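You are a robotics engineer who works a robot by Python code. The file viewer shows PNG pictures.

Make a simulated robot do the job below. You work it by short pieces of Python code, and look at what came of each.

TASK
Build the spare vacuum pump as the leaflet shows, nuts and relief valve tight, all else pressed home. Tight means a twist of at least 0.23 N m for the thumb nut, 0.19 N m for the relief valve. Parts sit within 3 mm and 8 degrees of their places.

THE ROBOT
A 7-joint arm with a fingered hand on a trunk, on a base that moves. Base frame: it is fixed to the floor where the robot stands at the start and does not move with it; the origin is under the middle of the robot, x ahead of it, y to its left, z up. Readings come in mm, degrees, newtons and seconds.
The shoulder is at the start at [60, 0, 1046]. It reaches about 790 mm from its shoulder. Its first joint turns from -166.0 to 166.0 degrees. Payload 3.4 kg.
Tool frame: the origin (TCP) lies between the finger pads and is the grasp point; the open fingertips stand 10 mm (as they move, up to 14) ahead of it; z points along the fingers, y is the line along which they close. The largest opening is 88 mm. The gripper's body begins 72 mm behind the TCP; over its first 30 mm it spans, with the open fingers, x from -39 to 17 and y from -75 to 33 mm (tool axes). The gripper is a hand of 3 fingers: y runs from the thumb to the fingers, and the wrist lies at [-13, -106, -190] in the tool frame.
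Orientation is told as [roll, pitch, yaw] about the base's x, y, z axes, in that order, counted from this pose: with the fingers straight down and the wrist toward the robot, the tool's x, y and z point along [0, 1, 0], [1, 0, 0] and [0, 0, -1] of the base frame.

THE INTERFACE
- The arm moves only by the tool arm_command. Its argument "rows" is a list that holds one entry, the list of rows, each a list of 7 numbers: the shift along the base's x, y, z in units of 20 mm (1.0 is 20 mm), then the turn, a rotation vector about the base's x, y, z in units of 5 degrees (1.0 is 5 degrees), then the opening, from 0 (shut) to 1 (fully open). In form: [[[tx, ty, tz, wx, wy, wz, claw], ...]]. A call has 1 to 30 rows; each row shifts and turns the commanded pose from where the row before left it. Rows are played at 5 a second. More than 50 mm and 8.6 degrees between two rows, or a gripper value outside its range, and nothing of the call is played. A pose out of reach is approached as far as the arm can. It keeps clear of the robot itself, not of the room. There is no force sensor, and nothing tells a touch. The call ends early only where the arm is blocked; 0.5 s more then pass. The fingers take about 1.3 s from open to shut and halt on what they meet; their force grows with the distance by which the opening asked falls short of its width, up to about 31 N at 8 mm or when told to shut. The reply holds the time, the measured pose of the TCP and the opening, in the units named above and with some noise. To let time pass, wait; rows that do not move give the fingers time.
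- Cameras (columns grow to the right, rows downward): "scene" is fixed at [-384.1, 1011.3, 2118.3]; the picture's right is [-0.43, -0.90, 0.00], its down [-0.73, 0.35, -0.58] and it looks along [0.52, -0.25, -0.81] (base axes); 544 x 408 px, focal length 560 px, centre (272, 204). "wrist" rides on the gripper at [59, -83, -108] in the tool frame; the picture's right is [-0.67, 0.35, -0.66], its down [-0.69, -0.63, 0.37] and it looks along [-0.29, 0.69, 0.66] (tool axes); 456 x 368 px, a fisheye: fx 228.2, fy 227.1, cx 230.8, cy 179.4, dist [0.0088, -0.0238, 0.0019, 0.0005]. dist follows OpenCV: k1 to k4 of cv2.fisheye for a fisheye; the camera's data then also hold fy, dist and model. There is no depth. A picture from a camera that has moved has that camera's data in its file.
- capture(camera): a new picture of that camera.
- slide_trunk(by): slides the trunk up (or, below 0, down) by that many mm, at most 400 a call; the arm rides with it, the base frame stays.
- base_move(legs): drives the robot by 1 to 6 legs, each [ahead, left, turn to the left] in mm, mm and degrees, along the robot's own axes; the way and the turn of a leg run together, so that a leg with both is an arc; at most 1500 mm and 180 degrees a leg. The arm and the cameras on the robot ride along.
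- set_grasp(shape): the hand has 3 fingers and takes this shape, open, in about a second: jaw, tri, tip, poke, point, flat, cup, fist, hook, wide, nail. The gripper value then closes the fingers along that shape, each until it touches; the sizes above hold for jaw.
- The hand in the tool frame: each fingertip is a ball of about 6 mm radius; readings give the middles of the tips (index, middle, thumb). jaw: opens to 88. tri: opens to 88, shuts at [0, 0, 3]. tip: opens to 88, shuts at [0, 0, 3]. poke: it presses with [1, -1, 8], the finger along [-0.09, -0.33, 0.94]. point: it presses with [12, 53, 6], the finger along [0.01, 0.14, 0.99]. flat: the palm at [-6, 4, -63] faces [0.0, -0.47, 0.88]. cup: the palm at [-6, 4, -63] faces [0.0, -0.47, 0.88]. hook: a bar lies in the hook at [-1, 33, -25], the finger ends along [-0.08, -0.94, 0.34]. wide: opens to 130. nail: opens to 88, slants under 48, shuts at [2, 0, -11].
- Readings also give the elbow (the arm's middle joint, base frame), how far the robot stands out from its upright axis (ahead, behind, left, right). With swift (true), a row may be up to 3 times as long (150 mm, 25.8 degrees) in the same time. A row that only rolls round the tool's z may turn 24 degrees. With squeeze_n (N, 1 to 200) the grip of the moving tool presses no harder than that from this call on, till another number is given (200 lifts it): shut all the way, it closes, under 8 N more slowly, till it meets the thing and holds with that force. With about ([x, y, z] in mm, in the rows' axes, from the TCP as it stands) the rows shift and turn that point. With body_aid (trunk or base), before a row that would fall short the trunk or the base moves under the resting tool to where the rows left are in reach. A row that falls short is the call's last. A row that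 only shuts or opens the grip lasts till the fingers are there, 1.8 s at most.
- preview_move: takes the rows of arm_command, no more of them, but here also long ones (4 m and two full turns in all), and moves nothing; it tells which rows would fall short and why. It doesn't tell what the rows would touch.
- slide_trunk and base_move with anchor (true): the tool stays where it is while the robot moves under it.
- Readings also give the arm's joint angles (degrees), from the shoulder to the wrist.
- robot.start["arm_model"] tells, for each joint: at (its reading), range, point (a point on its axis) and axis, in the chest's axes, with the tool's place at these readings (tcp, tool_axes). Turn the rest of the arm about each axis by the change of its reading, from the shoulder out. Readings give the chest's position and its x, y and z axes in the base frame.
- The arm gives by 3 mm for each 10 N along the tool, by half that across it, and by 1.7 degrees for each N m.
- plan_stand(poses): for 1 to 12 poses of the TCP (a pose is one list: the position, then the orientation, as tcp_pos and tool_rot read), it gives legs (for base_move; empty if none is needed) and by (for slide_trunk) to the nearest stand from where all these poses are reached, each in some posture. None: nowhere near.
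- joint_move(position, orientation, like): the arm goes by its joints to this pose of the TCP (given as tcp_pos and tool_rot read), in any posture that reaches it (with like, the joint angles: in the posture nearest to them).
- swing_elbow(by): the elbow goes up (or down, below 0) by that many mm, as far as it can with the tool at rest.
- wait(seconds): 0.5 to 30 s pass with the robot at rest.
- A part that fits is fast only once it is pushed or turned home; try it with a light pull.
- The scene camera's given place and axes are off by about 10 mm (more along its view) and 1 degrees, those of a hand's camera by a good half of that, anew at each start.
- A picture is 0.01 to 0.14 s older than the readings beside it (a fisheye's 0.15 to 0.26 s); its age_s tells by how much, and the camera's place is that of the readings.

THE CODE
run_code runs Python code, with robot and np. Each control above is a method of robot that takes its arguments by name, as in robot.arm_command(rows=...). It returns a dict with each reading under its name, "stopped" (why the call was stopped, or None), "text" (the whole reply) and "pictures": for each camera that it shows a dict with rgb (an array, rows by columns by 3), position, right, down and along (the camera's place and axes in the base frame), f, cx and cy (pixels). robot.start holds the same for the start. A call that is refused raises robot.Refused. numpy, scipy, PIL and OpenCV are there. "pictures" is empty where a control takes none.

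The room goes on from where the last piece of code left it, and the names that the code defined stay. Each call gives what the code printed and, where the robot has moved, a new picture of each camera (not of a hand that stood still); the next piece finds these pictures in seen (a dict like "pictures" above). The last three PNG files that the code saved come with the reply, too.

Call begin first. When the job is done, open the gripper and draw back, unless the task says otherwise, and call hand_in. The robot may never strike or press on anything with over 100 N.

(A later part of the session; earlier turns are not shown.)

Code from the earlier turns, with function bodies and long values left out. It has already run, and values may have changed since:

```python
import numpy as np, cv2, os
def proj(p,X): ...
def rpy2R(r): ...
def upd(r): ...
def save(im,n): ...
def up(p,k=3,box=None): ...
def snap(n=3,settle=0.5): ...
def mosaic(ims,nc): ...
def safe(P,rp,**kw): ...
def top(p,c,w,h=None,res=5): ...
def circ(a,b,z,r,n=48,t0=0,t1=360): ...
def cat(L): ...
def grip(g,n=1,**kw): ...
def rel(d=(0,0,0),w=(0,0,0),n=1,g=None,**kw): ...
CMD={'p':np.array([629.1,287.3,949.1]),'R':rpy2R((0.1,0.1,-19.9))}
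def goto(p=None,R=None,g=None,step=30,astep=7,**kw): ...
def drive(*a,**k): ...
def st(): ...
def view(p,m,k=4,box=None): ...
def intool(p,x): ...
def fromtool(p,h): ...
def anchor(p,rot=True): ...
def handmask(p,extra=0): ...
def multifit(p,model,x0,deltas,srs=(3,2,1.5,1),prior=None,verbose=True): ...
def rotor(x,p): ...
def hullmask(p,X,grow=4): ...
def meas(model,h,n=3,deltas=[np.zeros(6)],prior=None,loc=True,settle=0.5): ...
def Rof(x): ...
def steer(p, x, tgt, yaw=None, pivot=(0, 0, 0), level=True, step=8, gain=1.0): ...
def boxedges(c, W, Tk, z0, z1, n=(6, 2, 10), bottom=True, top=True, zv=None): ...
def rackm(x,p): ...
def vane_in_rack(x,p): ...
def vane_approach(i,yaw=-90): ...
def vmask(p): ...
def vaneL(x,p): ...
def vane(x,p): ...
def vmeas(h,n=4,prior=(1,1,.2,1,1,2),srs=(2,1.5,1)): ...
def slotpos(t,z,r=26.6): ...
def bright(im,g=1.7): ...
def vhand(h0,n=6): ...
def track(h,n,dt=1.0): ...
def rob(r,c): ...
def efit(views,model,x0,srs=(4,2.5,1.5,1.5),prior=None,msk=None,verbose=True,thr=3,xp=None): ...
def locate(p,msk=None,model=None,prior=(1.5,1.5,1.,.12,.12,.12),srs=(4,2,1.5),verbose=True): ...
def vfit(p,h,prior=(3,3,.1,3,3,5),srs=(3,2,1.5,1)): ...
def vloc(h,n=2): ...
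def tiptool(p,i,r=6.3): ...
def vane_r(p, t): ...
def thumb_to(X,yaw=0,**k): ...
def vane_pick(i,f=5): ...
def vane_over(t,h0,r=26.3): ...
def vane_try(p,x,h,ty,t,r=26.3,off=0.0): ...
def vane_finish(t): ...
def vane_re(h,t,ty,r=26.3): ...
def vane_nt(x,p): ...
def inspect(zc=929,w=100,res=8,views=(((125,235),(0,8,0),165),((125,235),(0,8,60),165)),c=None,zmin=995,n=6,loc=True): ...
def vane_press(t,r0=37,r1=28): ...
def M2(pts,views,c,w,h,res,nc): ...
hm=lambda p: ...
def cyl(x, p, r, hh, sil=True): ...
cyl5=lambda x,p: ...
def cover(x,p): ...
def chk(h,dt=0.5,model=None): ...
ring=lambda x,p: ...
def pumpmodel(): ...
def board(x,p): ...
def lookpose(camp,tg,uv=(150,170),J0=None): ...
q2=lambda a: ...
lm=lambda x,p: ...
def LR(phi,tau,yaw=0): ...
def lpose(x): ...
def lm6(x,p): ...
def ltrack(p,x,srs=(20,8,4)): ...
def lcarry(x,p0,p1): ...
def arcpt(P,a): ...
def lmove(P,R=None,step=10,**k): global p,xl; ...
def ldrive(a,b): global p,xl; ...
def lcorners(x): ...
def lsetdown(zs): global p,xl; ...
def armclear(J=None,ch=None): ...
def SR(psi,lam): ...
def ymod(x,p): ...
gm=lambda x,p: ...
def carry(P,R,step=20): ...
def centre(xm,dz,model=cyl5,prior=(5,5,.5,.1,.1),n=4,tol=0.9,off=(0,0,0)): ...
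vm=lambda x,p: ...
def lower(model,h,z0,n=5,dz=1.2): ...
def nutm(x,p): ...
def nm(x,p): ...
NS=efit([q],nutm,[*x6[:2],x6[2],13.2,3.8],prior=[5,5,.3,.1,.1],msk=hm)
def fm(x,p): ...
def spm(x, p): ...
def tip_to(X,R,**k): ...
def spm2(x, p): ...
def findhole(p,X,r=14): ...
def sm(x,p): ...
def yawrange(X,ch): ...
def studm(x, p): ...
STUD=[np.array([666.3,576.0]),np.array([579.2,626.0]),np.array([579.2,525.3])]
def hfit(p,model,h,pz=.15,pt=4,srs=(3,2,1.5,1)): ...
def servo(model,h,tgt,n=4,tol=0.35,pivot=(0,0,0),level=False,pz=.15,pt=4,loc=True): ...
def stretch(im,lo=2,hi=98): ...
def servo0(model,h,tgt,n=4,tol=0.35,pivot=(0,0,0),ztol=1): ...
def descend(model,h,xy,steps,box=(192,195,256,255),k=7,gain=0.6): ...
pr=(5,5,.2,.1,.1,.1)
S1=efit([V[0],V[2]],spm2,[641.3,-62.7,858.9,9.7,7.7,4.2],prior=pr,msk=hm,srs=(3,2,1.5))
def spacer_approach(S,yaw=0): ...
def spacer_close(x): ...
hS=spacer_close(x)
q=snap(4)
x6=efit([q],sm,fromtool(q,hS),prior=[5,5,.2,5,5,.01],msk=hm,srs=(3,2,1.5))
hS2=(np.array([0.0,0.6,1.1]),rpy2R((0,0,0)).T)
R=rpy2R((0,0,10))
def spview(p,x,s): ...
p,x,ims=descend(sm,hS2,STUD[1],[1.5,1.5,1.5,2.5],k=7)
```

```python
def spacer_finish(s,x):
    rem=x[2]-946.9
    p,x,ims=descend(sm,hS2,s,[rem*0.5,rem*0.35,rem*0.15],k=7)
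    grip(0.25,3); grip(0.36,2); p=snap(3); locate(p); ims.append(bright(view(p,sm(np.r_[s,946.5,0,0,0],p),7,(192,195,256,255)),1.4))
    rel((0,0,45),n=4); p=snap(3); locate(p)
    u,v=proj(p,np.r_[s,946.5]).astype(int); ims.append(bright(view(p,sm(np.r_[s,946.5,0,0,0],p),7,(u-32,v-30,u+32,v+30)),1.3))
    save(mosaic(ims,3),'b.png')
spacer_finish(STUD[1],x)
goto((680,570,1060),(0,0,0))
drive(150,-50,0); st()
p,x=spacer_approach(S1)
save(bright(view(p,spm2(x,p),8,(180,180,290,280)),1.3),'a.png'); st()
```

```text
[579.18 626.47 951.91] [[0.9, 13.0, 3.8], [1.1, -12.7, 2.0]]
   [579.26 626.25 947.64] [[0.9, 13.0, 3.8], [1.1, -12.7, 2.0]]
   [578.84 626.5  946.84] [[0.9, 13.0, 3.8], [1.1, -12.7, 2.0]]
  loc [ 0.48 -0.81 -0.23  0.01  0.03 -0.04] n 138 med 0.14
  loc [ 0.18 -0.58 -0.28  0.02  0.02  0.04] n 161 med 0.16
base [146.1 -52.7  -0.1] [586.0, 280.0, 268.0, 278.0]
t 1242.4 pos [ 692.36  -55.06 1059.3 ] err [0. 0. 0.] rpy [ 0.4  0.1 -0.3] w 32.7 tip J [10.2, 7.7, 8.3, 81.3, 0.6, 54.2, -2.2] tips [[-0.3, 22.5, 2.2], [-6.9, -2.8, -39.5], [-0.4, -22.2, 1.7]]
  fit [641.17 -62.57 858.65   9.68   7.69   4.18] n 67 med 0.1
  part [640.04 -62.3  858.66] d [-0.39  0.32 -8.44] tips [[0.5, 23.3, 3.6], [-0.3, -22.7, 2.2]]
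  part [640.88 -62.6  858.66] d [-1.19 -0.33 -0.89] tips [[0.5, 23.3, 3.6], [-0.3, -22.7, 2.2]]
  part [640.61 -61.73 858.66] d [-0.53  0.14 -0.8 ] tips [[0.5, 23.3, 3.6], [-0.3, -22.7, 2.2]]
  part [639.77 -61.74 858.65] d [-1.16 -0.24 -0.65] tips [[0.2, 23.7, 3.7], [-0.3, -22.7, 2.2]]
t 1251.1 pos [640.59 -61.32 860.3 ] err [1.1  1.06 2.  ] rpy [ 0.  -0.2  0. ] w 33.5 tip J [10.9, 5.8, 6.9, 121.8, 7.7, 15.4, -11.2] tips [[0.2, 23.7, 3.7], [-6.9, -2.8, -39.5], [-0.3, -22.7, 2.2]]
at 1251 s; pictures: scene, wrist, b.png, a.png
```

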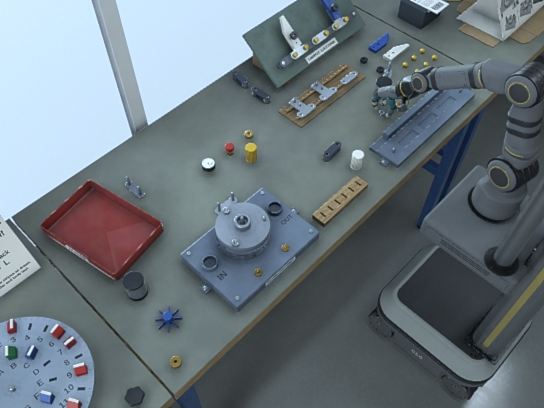

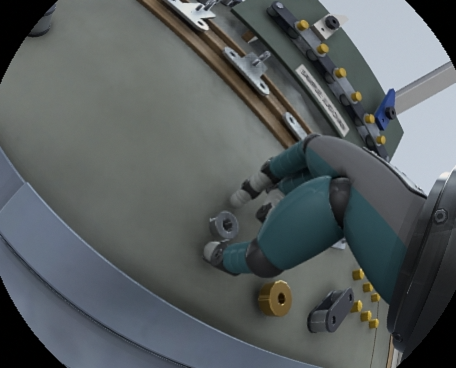

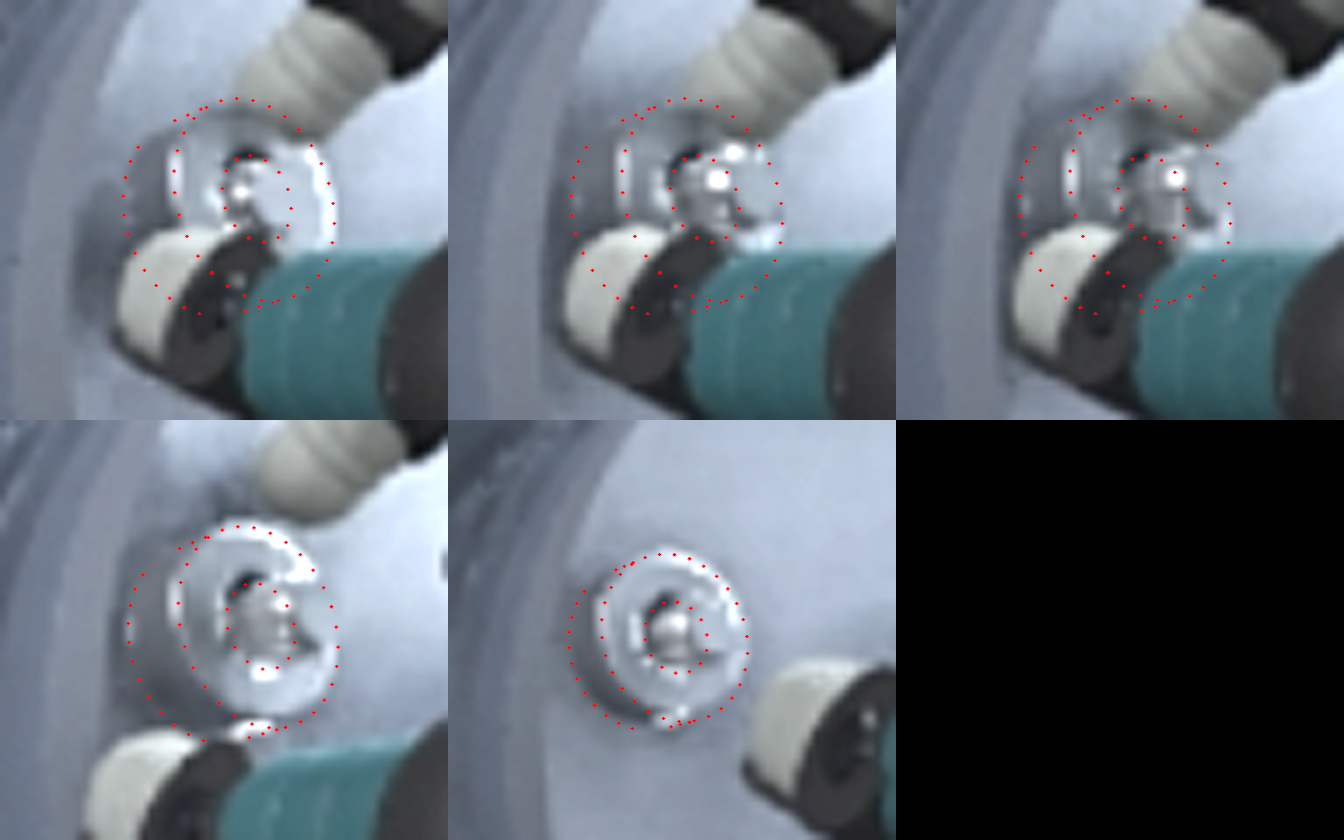

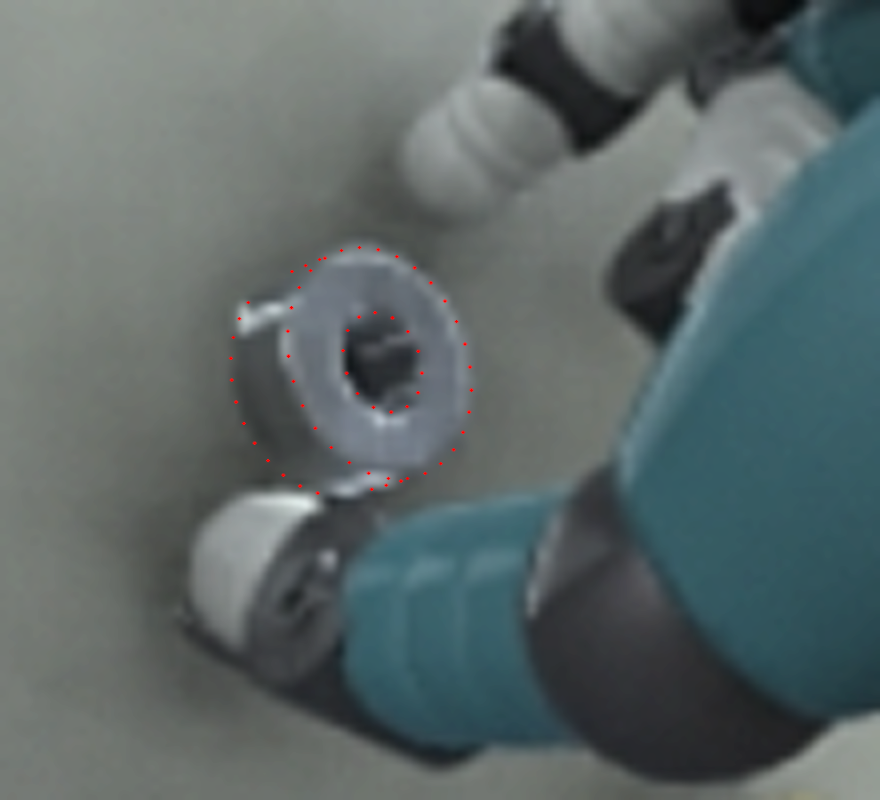

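```python
rel((0,0,0.4)); hS=spacer_close(x)
```

```text
fit [640.53 -64.32 858.64  -1.72   0.5   -0.  ] n 30 med 0.14
[-1.5  -0.03  1.17] [[ -0.2  12.1   3.3]
 [ -6.5  -2.3 -49.4]
 [  0.4 -13.8   2.3]] [640.56 -62.82 859.81]
t 1256.5 pos [640.94 -62.95 876.  ] err [ 1.45 -0.56 -0.7 ] rpy [0.  0.2 0.1] w 15.3 tip J [10.8, 3.9, 6.6, 120.5, 7.0, 18.9, -10.4] tips [[0.7, 13.7, 3.0], [-7.3, -3.3, -45.5], [1.8, -14.7, 2.1]]
  fit [640.19 -64.44 875.02  -0.09   2.98  -0.04] n 31 med 0.17
[-1.25 -1.11  1.19]
at 1256 s; pictures: scene, wrist, a.png
```

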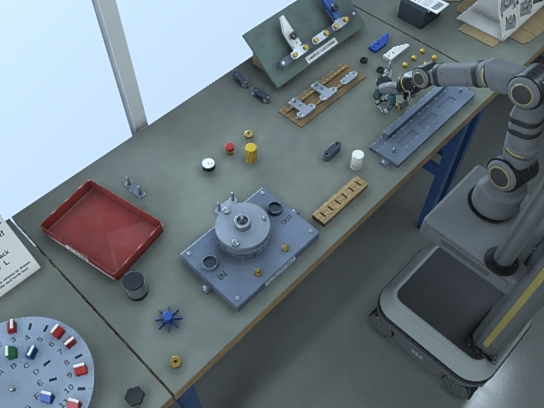

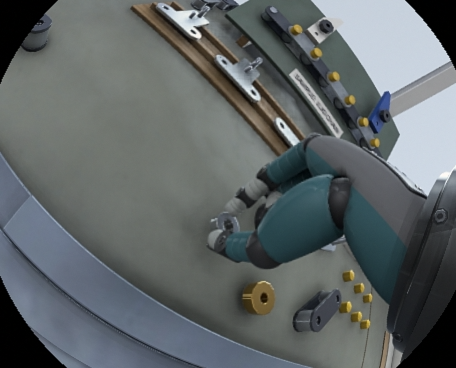

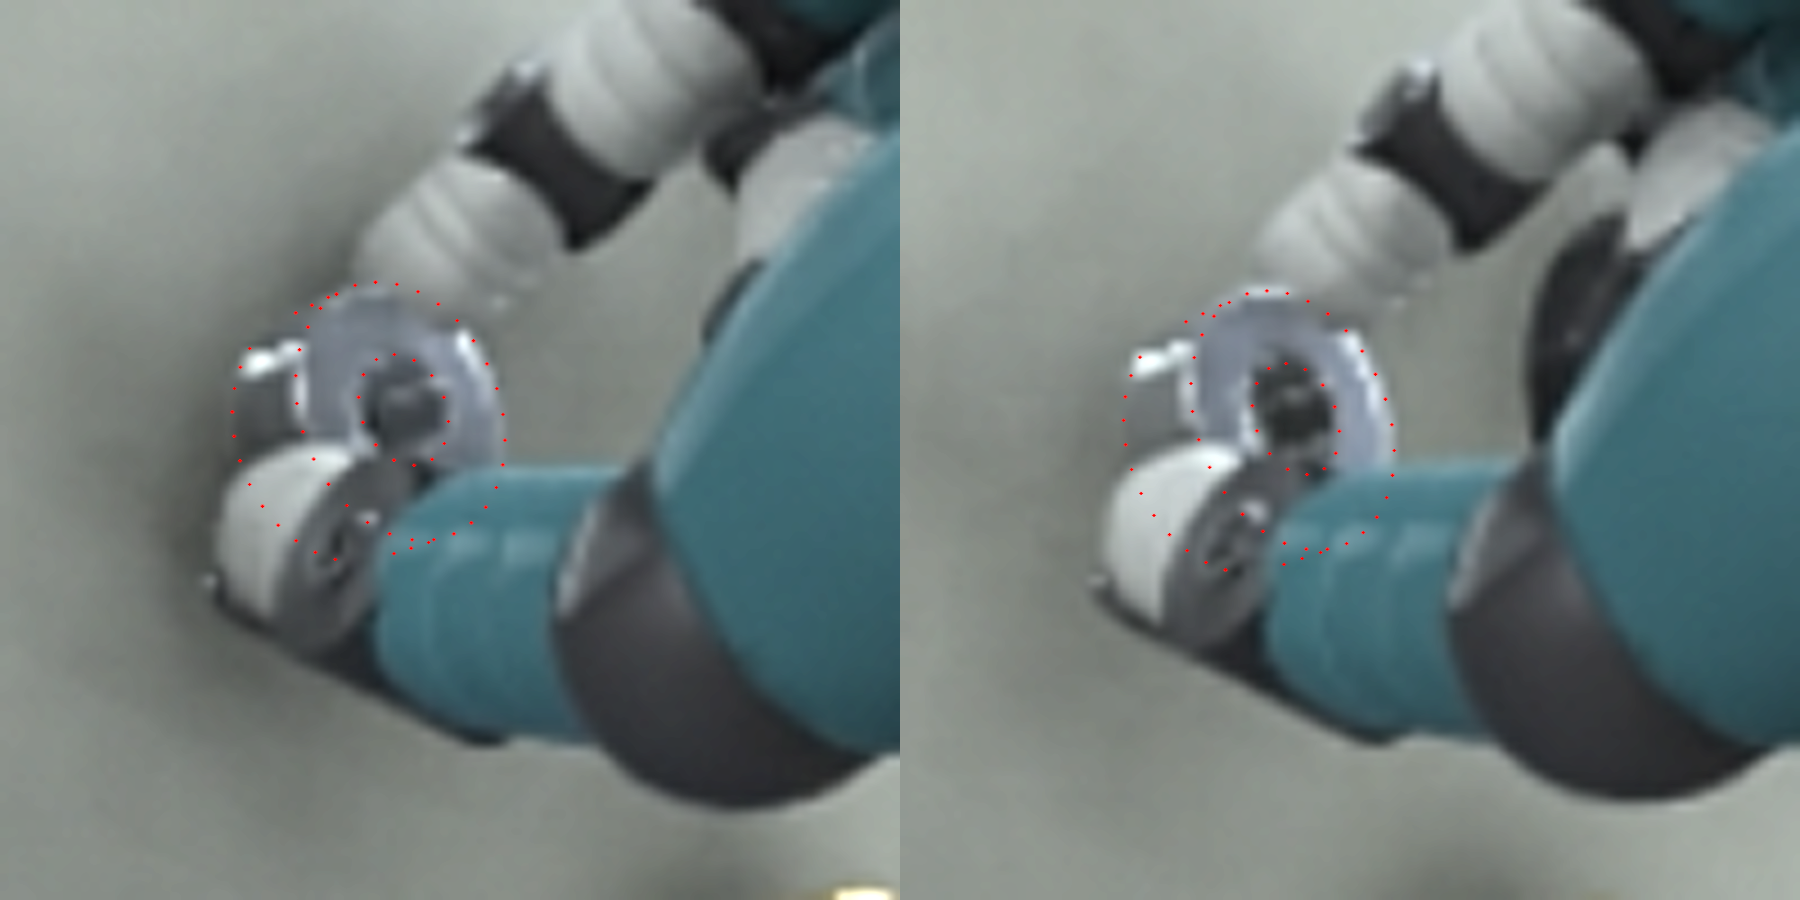

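```python
rel((0,0,-10),n=2); ims=[]; h=hS
for i in range(4):
    q=snap(1,1.0); x6=efit([q],sm,fromtool(q,h),prior=[5,5,.2,5,5,.01],msk=hm,srs=(3,2,1.5),verbose=False); h=intool(q,x6); print(h[0],q['tips'].tolist(),q['w'])
    ims.append(bright(view(q,sm(x6,q),7,(192,195,256,255)),1.5))
save(mosaic(ims,4),'a.png')
```

```text
[-0.88 -1.09  1.21] [[0.7, 13.7, 3.0], [-7.3, -3.3, -45.5], [1.8, -14.7, 2.1]] 15.3
[-0.88 -1.05  1.22] [[0.7, 13.7, 3.0], [-7.3, -3.3, -45.5], [1.8, -14.7, 2.1]] 15.3
[-1.21 -1.61  1.22] [[0.0, 12.0, 4.0], [-8.0, -3.3, -45.3], [1.8, -14.7, 2.1]] 14.2
[-1.36 -1.81  1.23] [[0.0, 12.0, 4.0], [-8.0, -3.3, -45.3], [1.8, -14.7, 2.1]] 14.2
at 1261 s; pictures: scene, wrist, a.png
```

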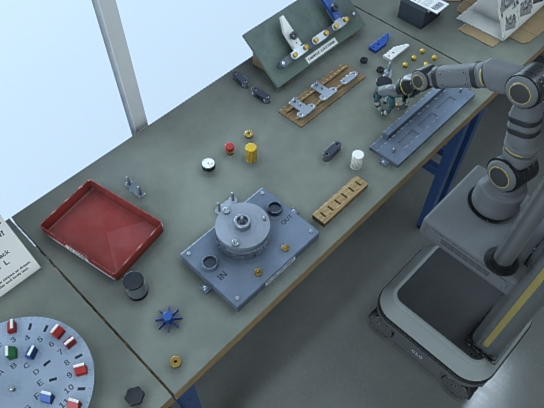

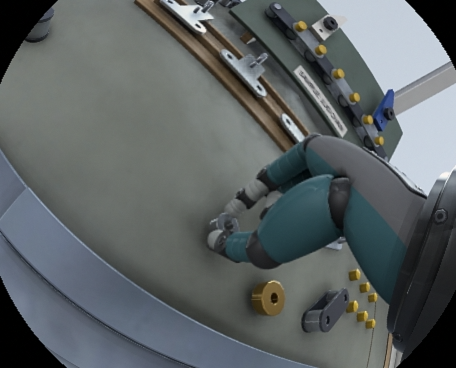

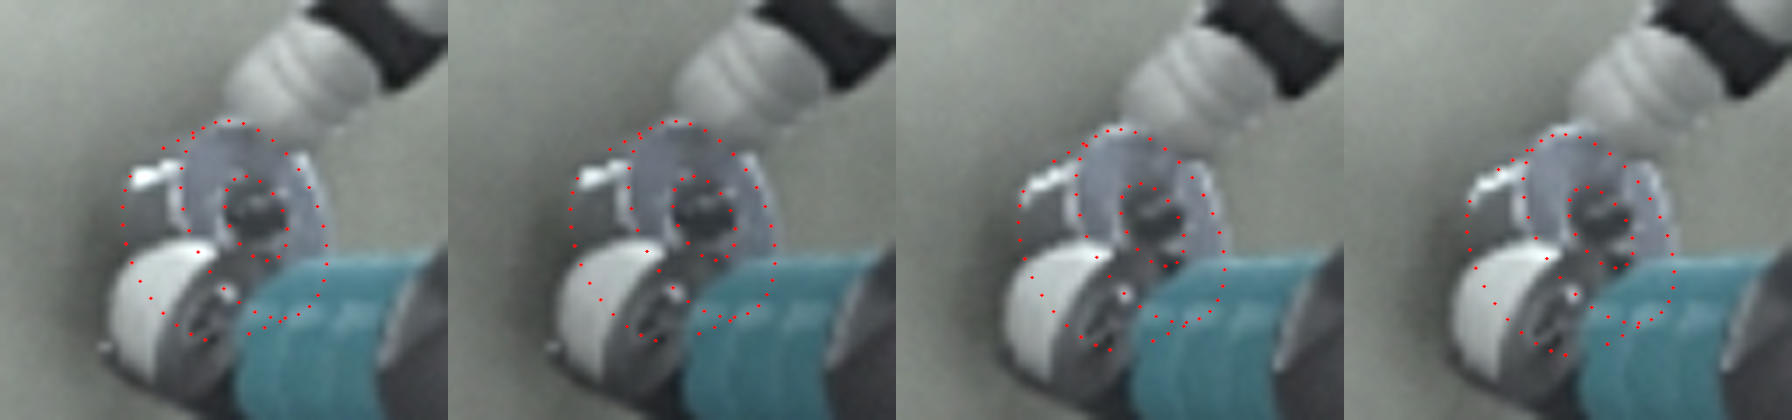

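```python
rel((0,0,-6.5),n=3); grip(0.38,4); rel((0,0,7),n=2)
p=snap(3); X0=findhole(p,np.r_[S1[:2]+[-1,-1.5],858.7],8); x=efit([p],spm2,[*X0,9.7,7.7,4.2],prior=pr,msk=hm,srs=(2,1.5,1))
p,x=centre(x,2.5,model=spm2,prior=pr,tol=0.45,n=5,off=(0.3,0,0))
rel((0,0,-3.5)); p=snap(2); x=efit([p],spm2,x,prior=pr,msk=hm,srs=(2,1.5,1)); print(intool(p,np.r_[x[:3],0,0,0])[0],p['tips']); st()
save(bright(view(p,spm2(x,p),8,(180,180,290,280)),1.3),'a.png')
```

```text
fit [639.65 -65.21 858.71   9.72   7.69   4.24] n 62 med 0.18
  part [640.09 -64.34 858.68] d [ 0.37 -1.49 -4.33] tips [[0.0, 22.7, 3.2], [-0.1, -23.6, 1.2]]
  part [639.68 -63.89 858.7 ] d [-1.65 -0.02  0.56] tips [[0.0, 22.7, 3.2], [-0.1, -23.6, 1.2]]
  part [639.51 -64.48 858.7 ] d [-1.15  0.65  1.52] tips [[0.0, 22.7, 3.2], [-0.1, -23.6, 1.2]]
  part [639.35 -64.53 858.71] d [ 1.23 -0.49 -0.25] tips [[0.0, 22.7, 3.2], [-0.1, -23.6, 1.2]]
  part [638.62 -63.89 858.68] d [-0.85  0.15  0.65] tips [[0.0, 22.7, 3.2], [-0.1, -23.6, 1.2]]
  fit [640.06 -64.68 858.71   9.83   7.59   4.13] n 65 med 0.19
[-0.83 -0.7   2.48] [[  0.   22.7   3.2]
 [ -7.9  -3.  -38.8]
 [ -0.1 -23.6   1.2]]
t 1271.6 pos [640.79 -63.64 860.6 ] err [ 2.11  0.13 -0.15] rpy [0.  0.2 0.1] w 34.9 tip J [11.1, 5.8, 6.8, 121.7, 8.0, 16.0, -11.8] tips [[0.0, 22.7, 3.2], [-7.9, -3.0, -38.8], [-0.1, -23.6, 1.2]]
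at 1272 s; pictures: scene, wrist, a.png
```

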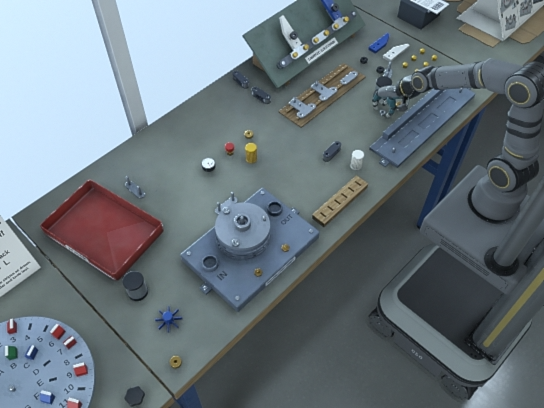

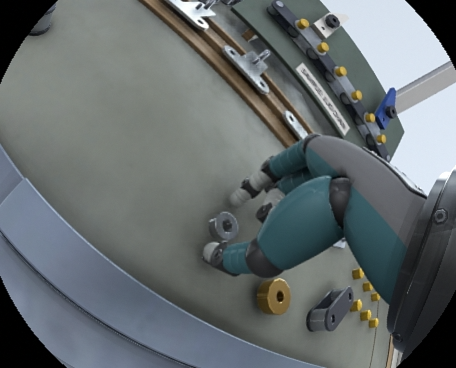

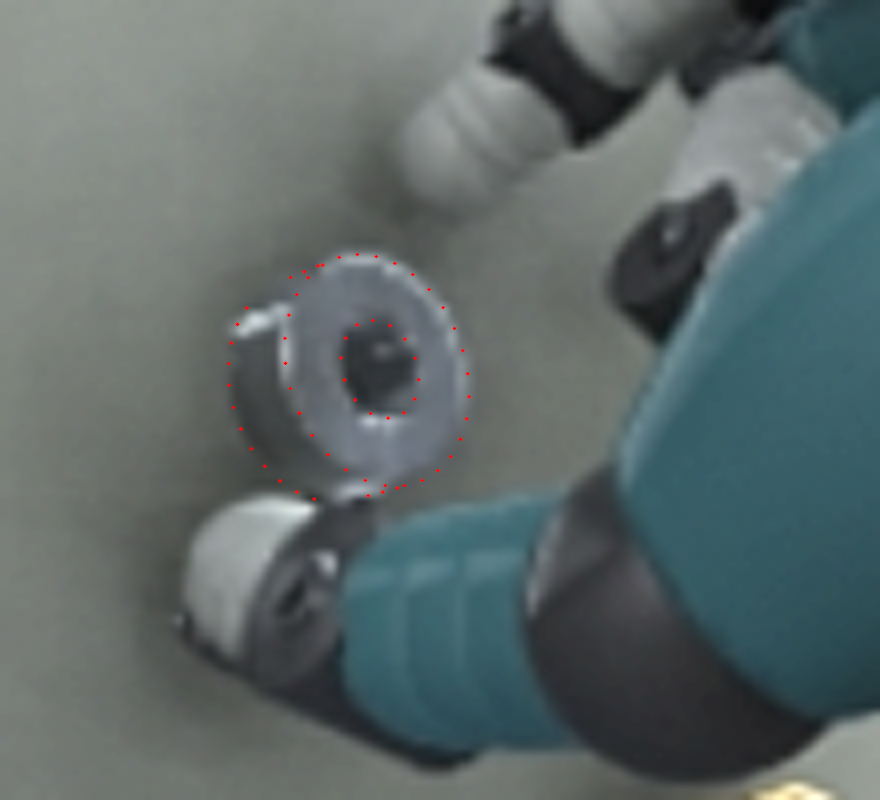

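```python
rel((-0.3,-1.1,-1.2)); p=snap(2); x=efit([p],spm2,x,prior=pr,msk=hm,srs=(2,1.5,1)); print(intool(p,np.r_[x[:3],0,0,0])[0],p['tips'])
hS=spacer_close(x)
for i in range(3):
    q=snap(1,1.0); x6=efit([q],sm,fromtool(q,hS),prior=[5,5,.2,5,5,.01],msk=hm,srs=(3,2,1.5),verbose=False); print(intool(q,x6)[0],q['tips'].tolist(),q['w'])
```

```text
fit [639.52 -64.81 858.69   9.82   7.54   4.1 ] n 65 med 0.16
[-0.07 -0.49  1.78] [[  0.   22.7   3.2]
 [ -7.9  -3.  -38.8]
 [ -0.1 -23.6   1.2]]
  fit [640.71 -64.58 858.66  -0.64   0.03  -0.  ] n 37 med 0.09
[0.16 1.17 2.01] [[ -0.2  13.7   2.9]
 [ -6.8  -1.8 -47.7]
 [  0.5 -12.7   2.8]] [639.55 -64.74 860.67]
t 1278.0 pos [639.67 -64.93 878.2 ] err [ 1.29 -0.06  0.65] rpy [0.  0.2 0.1] w 11.9 tip J [11.2, 3.6, 6.6, 120.7, 7.9, 19.2, -11.6] tips [[-0.2, 13.7, 2.9], [-6.7, -2.7, -50.0], [0.5, -12.7, 2.8]]
  fit [640.03 -65.7  875.86  -1.41  -0.51  -0.04] n 32 med 0.14
[-0.34  0.67  2.05]
[-0.25  0.79  2.07] [[-0.2, 13.7, 2.9], [-6.7, -1.8, -49.0], [0.5, -12.7, 2.8]] 12.1
[0.12 1.49 2.08] [[-0.2, 13.7, 2.9], [-6.7, -1.8, -49.0], [0.9, -13.6, 2.9]] 12.2
[0.06 1.37 2.07] [[-0.2, 13.7, 2.9], [-6.7, -1.8, -49.0], [0.9, -13.6, 2.9]] 12.2
at 1281 s; pictures: scene, wrist, a.png
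```

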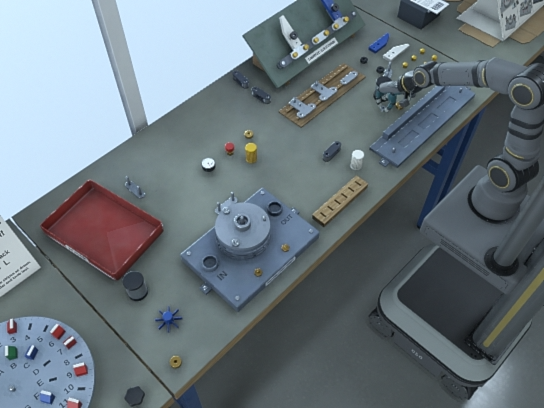

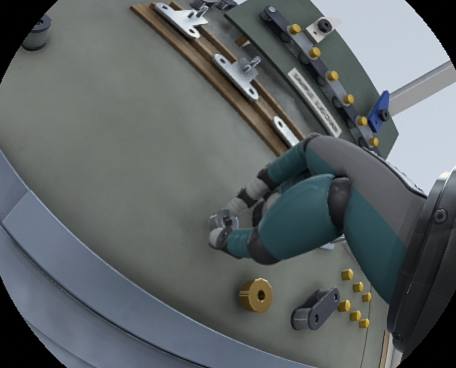

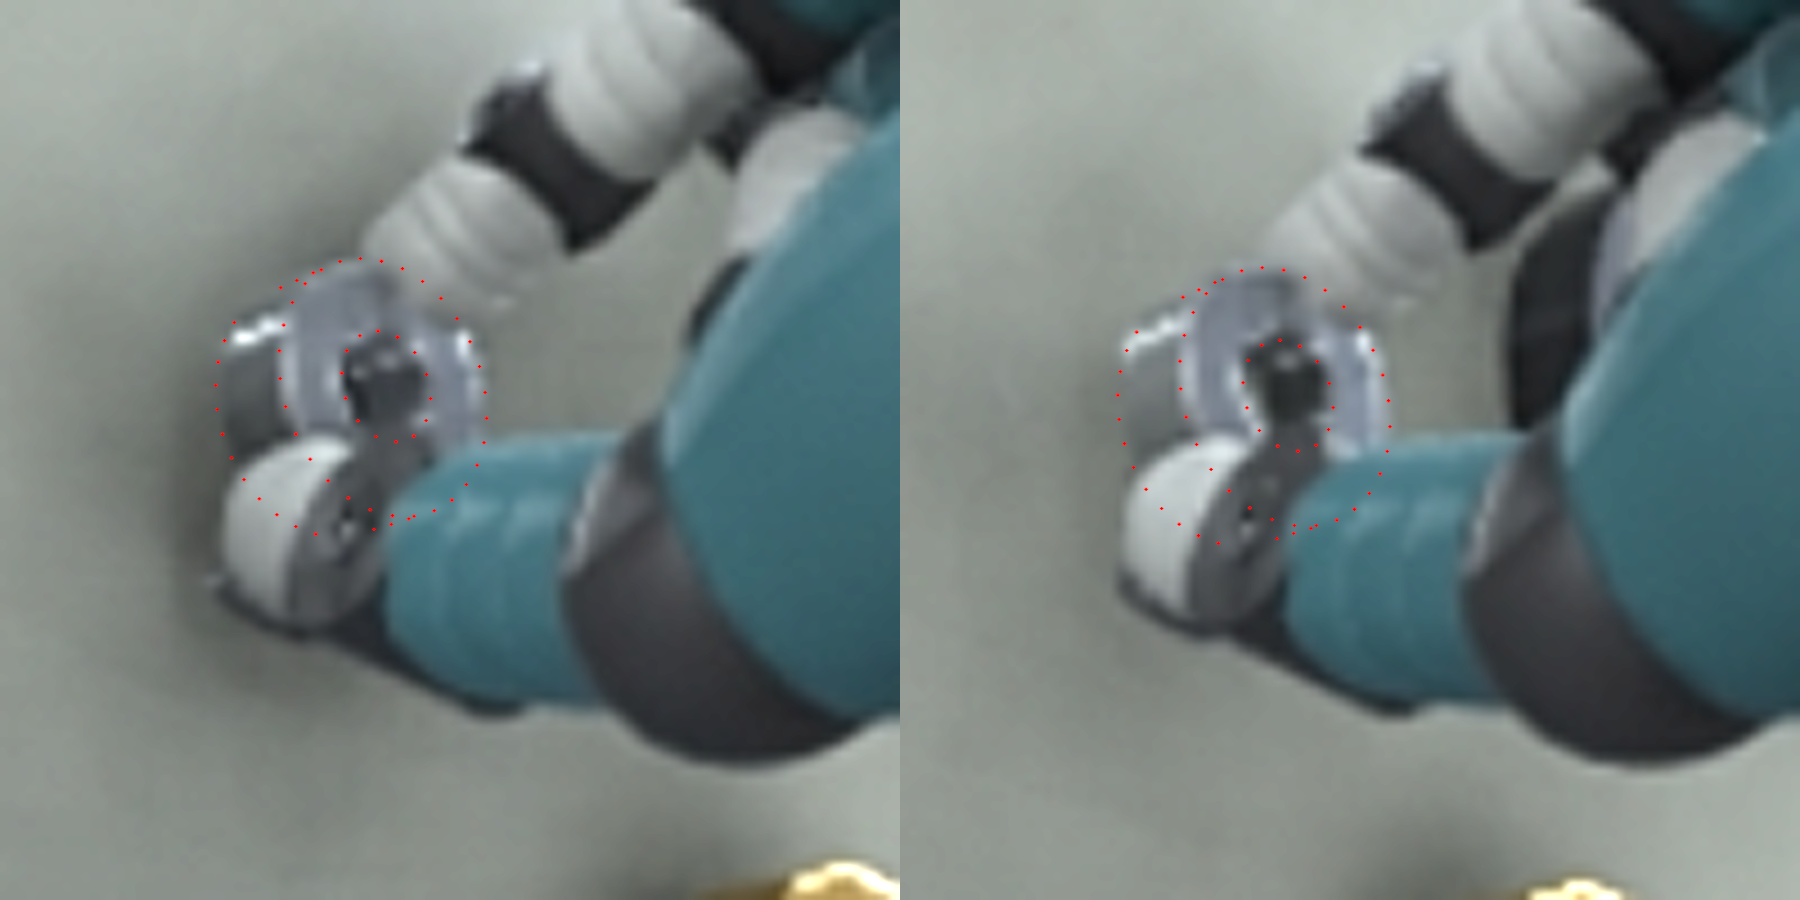

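```python
goto((660,-55,935),step=12)
drive(142,330,0)
q=snap(3); x6=efit([q],sm,fromtool(q,hS),prior=[5,5,.2,5,5,.01],msk=hm,srs=(3,2,1.5)); print(intool(q,x6)[0],q['tips'].tolist(),q['w'])
goto((CMD['p'][0],CMD['p'][1],1020),step=15)
drive(140,545,0)
R=rpy2R((0,0,-20))
goto(np.r_[STUD[2],1005],R,step=15)
q=snap(4); x6=efit([q],sm,fromtool(q,hS),prior=[5,5,.2,5,5,.01],msk=hm,srs=(3,2,1.5)); print(intool(q,x6)[0],q['tips'].tolist(),q['w'])
hS2=(np.array([0.0,0.7,1.7]),rpy2R((0,0,0)).T)
goto(np.r_[STUD[2],975],R,step=12)
p,x=servo0(sm,hS2,(*STUD[2],964.4),tol=0.3)
spview(p,x,STUD[2])
```

```text
base [143.44 326.54  -0.8 ] [548.0, 280.0, 268.0, 275.0]
  fit [658.77 322.62 932.06  -5.37   3.33  -0.42] n 36 med 0.22
[0.64 1.26 2.11] [[0.8, 13.7, 3.6], [-6.7, -1.8, -49.0], [1.4, -13.2, 2.6]] 11.1
base [140.93 551.68  -0.7 ] [548.0, 280.0, 278.0, 279.0]
  fit [ 580.13  524.29 1001.95    4.3     6.13  -20.12] n 32 med 0.16
[-0.69  0.54  2.06] [[0.8, 13.7, 3.6], [-6.7, -1.8, -49.0], [0.6, -12.6, 3.3]] 11.3
  d [-0.45  1.5  -8.76]
  d [ 0.86  0.07 -0.67]
  d [ 0.15 -0.12  0.32]
at 1297 s; pictures: scene, wrist, a.png
```

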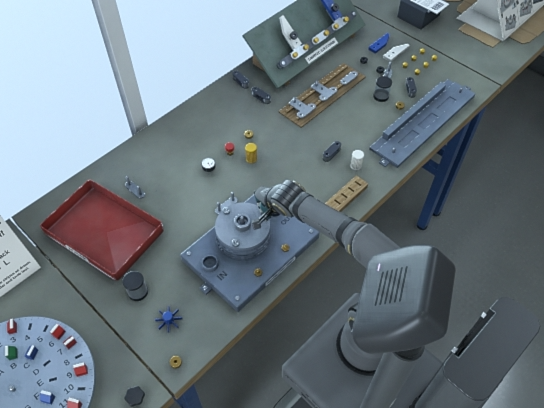

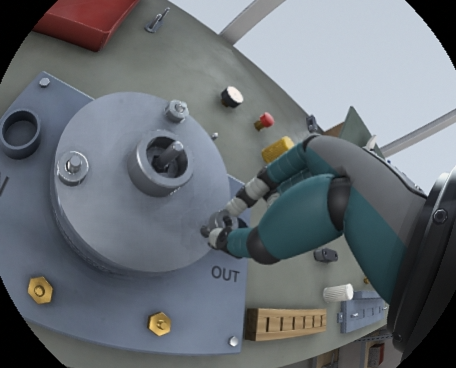

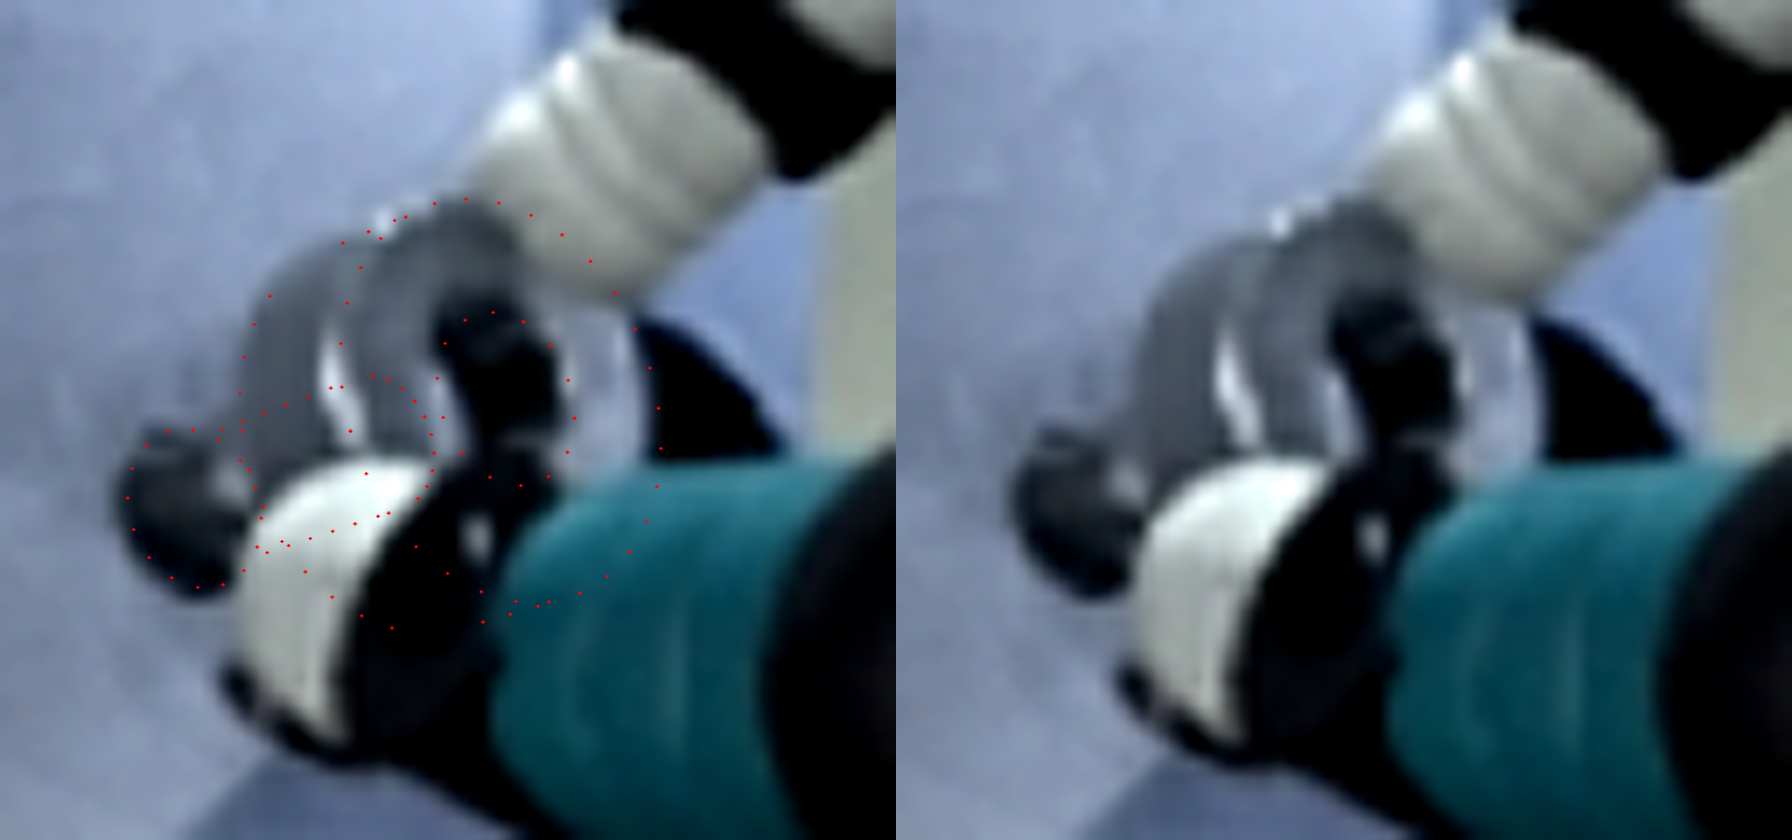

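```python
hS2=(np.array([0.4,0.7,1.7]),rpy2R((0,0,0)).T)
rel((0.0,-0.4,0))
p,x,ims=descend(sm,hS2,STUD[2],[1.5,1.5,1.5,2.5],k=7)
save(mosaic(ims,4),'a.png')
```

```text
[579.95 525.12 962.65] [[0.8, 13.7, 3.6], [1.1, -13.2, 2.8]]
   [579.99 524.96 961.56] [[0.8, 13.7, 3.6], [1.1, -13.2, 2.8]]
   [579.61 525.19 959.37] [[0.8, 13.7, 3.6], [-0.3, -13.2, 3.5]]
   [579.81 525.05 957.16] [[0.8, 13.7, 3.6], [-0.3, -13.2, 3.5]]
at 1301 s; pictures: scene, wrist, a.png
```

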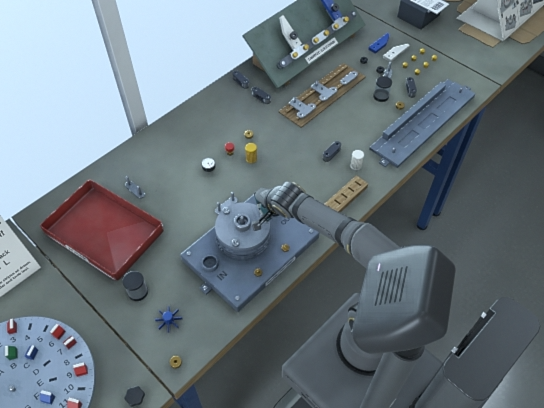

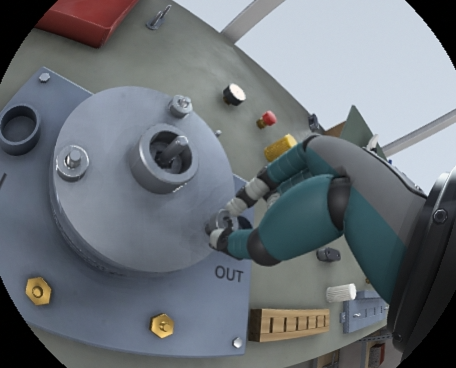

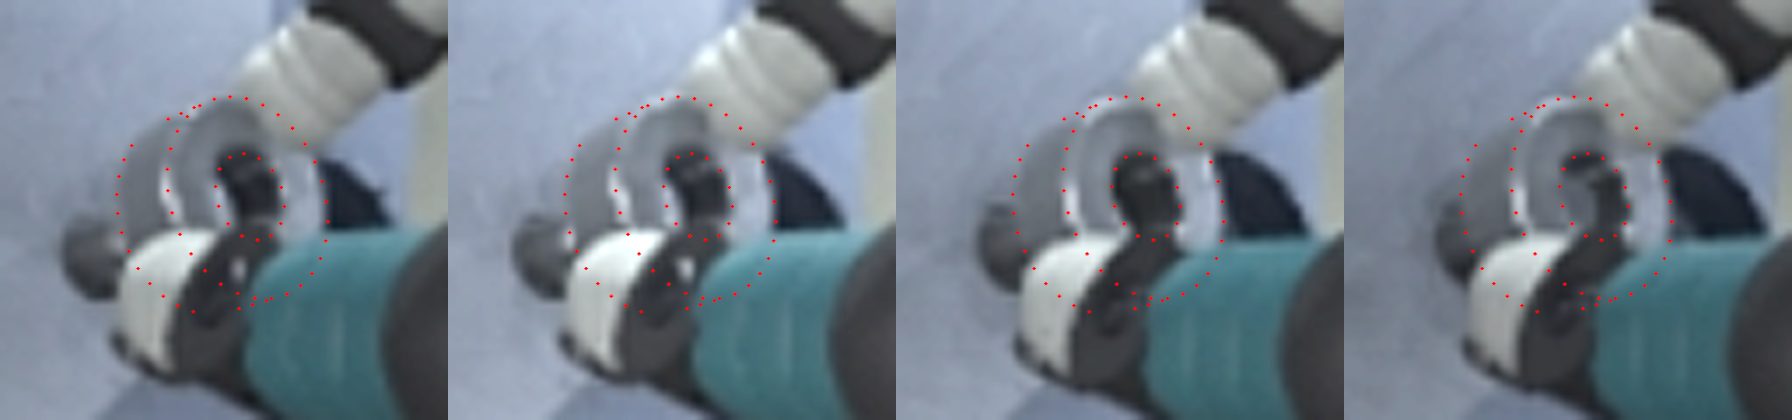

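```python
spacer_finish(STUD[2],x)
V=[]
for P,rp in [((660,570,1005),(0,0,0)),((640,540,1005),(0,0,60)),((640,580,1005),(0,0,-60))]:
    if safe(P,rp,step=20,astep=6):
        p=snap(4); locate(p); V.append(p)
SPF=[efit(V,lambda x,p: circ(*x,30),[*s,946.5,9.8],msk=hm,srs=(2,1.5,1)) for s in STUD]
A=(V,(608,576,946),160,160,4,3)
save(mosaic([bright(top(p,*A[1:5]),1.2) for p in V],3),'a.png')
```

```text
[579.48 525.53 951.1 ] [[0.8, 13.7, 3.6], [-0.3, -13.2, 3.5]]
   [579.6  525.36 947.98] [[0.8, 13.7, 3.6], [0.7, -13.8, 3.2]]
   [579.75 525.29 947.54] [[0.8, 13.7, 3.6], [0.7, -13.8, 3.2]]
  loc [-0.32 -1.3  -0.09  0.02 -0.01  0.09] n 159 med 0.16
  loc [-0.28 -0.4   0.74  0.06 -0.04  0.05] n 176 med 0.16
  loc [-0.88 -1.43  0.03  0.01 -0.01 -0.05] n 100 med 0.08
  loc [-0.19  0.29  0.46  0.05  0.04 -0.02] n 193 med 0.15
  loc [ 0.03 -0.52 -0.07 -0.02  0.04 -0.  ] n 143 med 0.13
  fit [667.59 576.37 946.53   9.79] n 89 med 0.2
  fit [579.55 626.81 945.82   9.15] n 89 med 0.24
  fit [579.22 525.91 946.62   9.56] n 73 med 0.16
at 1321 s; pictures: scene, wrist, b.png, a.png
```

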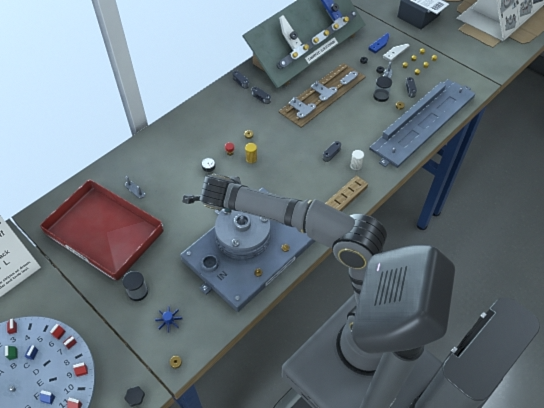

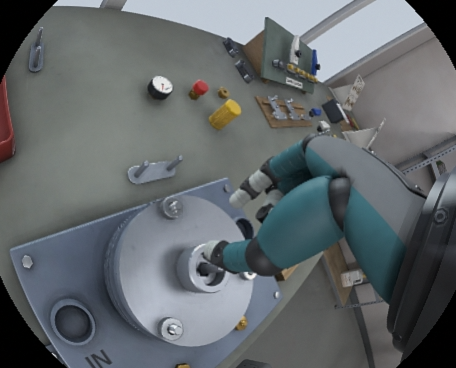

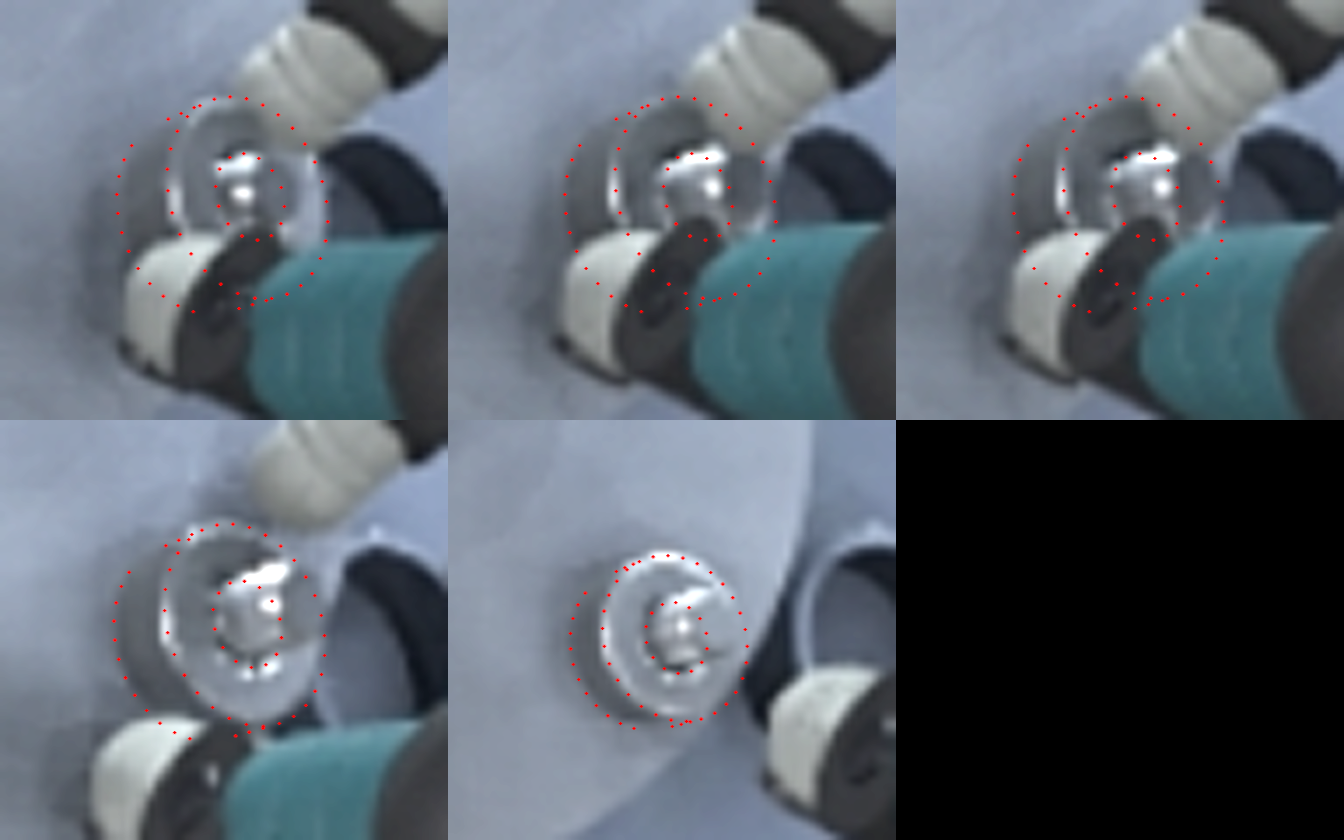

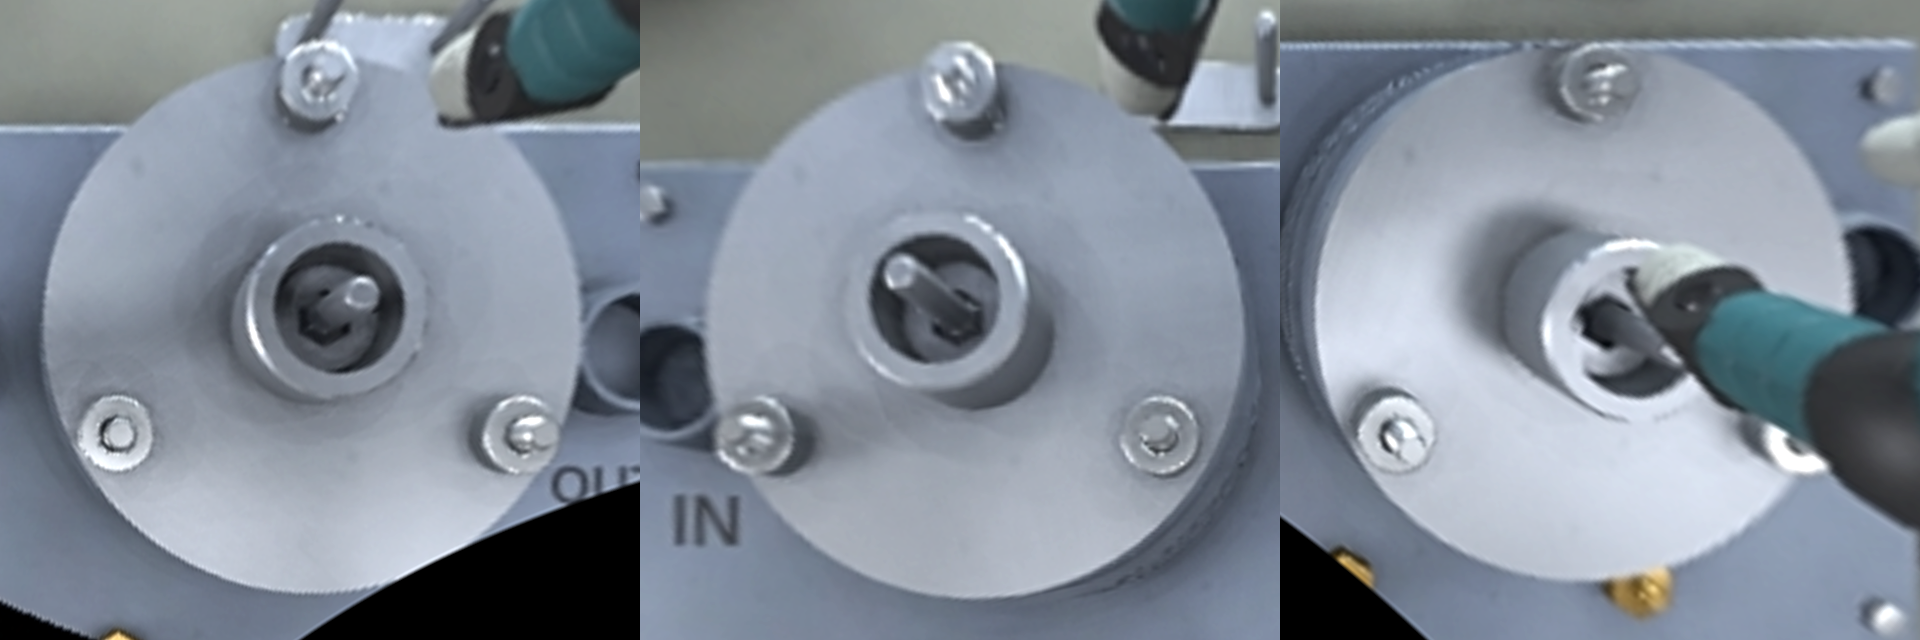

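```python
goto((690,550,1050),(0,0,0))
upd(robot.set_grasp(shape='tri')); grip(0.48,1,squeeze_n=200)
drive(215,310,0); st()
def nut5(x,p): # a,b,z,R,h,hole
    return spm2(x,p)
V=[]
for P,rp in [((860,280,925),(0,0,35)),((865,300,910),(0,0,0))]:
    if safe(P,rp,step=20): V.append(snap(4))
X0=findhole(V[-1],np.r_[NS[:2],865.5],8)
N3=efit(V,nut5,[*X0,13.3,12,3.8],msk=hm,srs=(3,2,1.5,1))
ims=[]
for p in V:
    u,v=proj(p,N3[:3]).astype(int); ims.append(bright(view(p,nut5(N3,p),12,(u-32,v-28,u+28,v+28)),1.3))
save(mosaic(ims,3),'a.png')
```

```text
base [214.34 309.43  -0.5 ] [603.0, 270.0, 281.0, 280.0]
t 1329.0 pos [ 761.97  306.14 1048.1 ] err [0. 0. 0.] rpy [0.  0.1 0.1] w 41.7 tri J [18.7, 8.8, 19.6, 82.5, -3.0, 52.3, 0.1] tips [[6.9, 26.5, 3.2], [-7.4, 27.4, 4.4], [0.1, -27.5, 1.4]]
  fit [872.21 299.78 867.02  13.43   9.19   3.87] n 124 med 0.17
at 1334 s; pictures: scene, wrist
```

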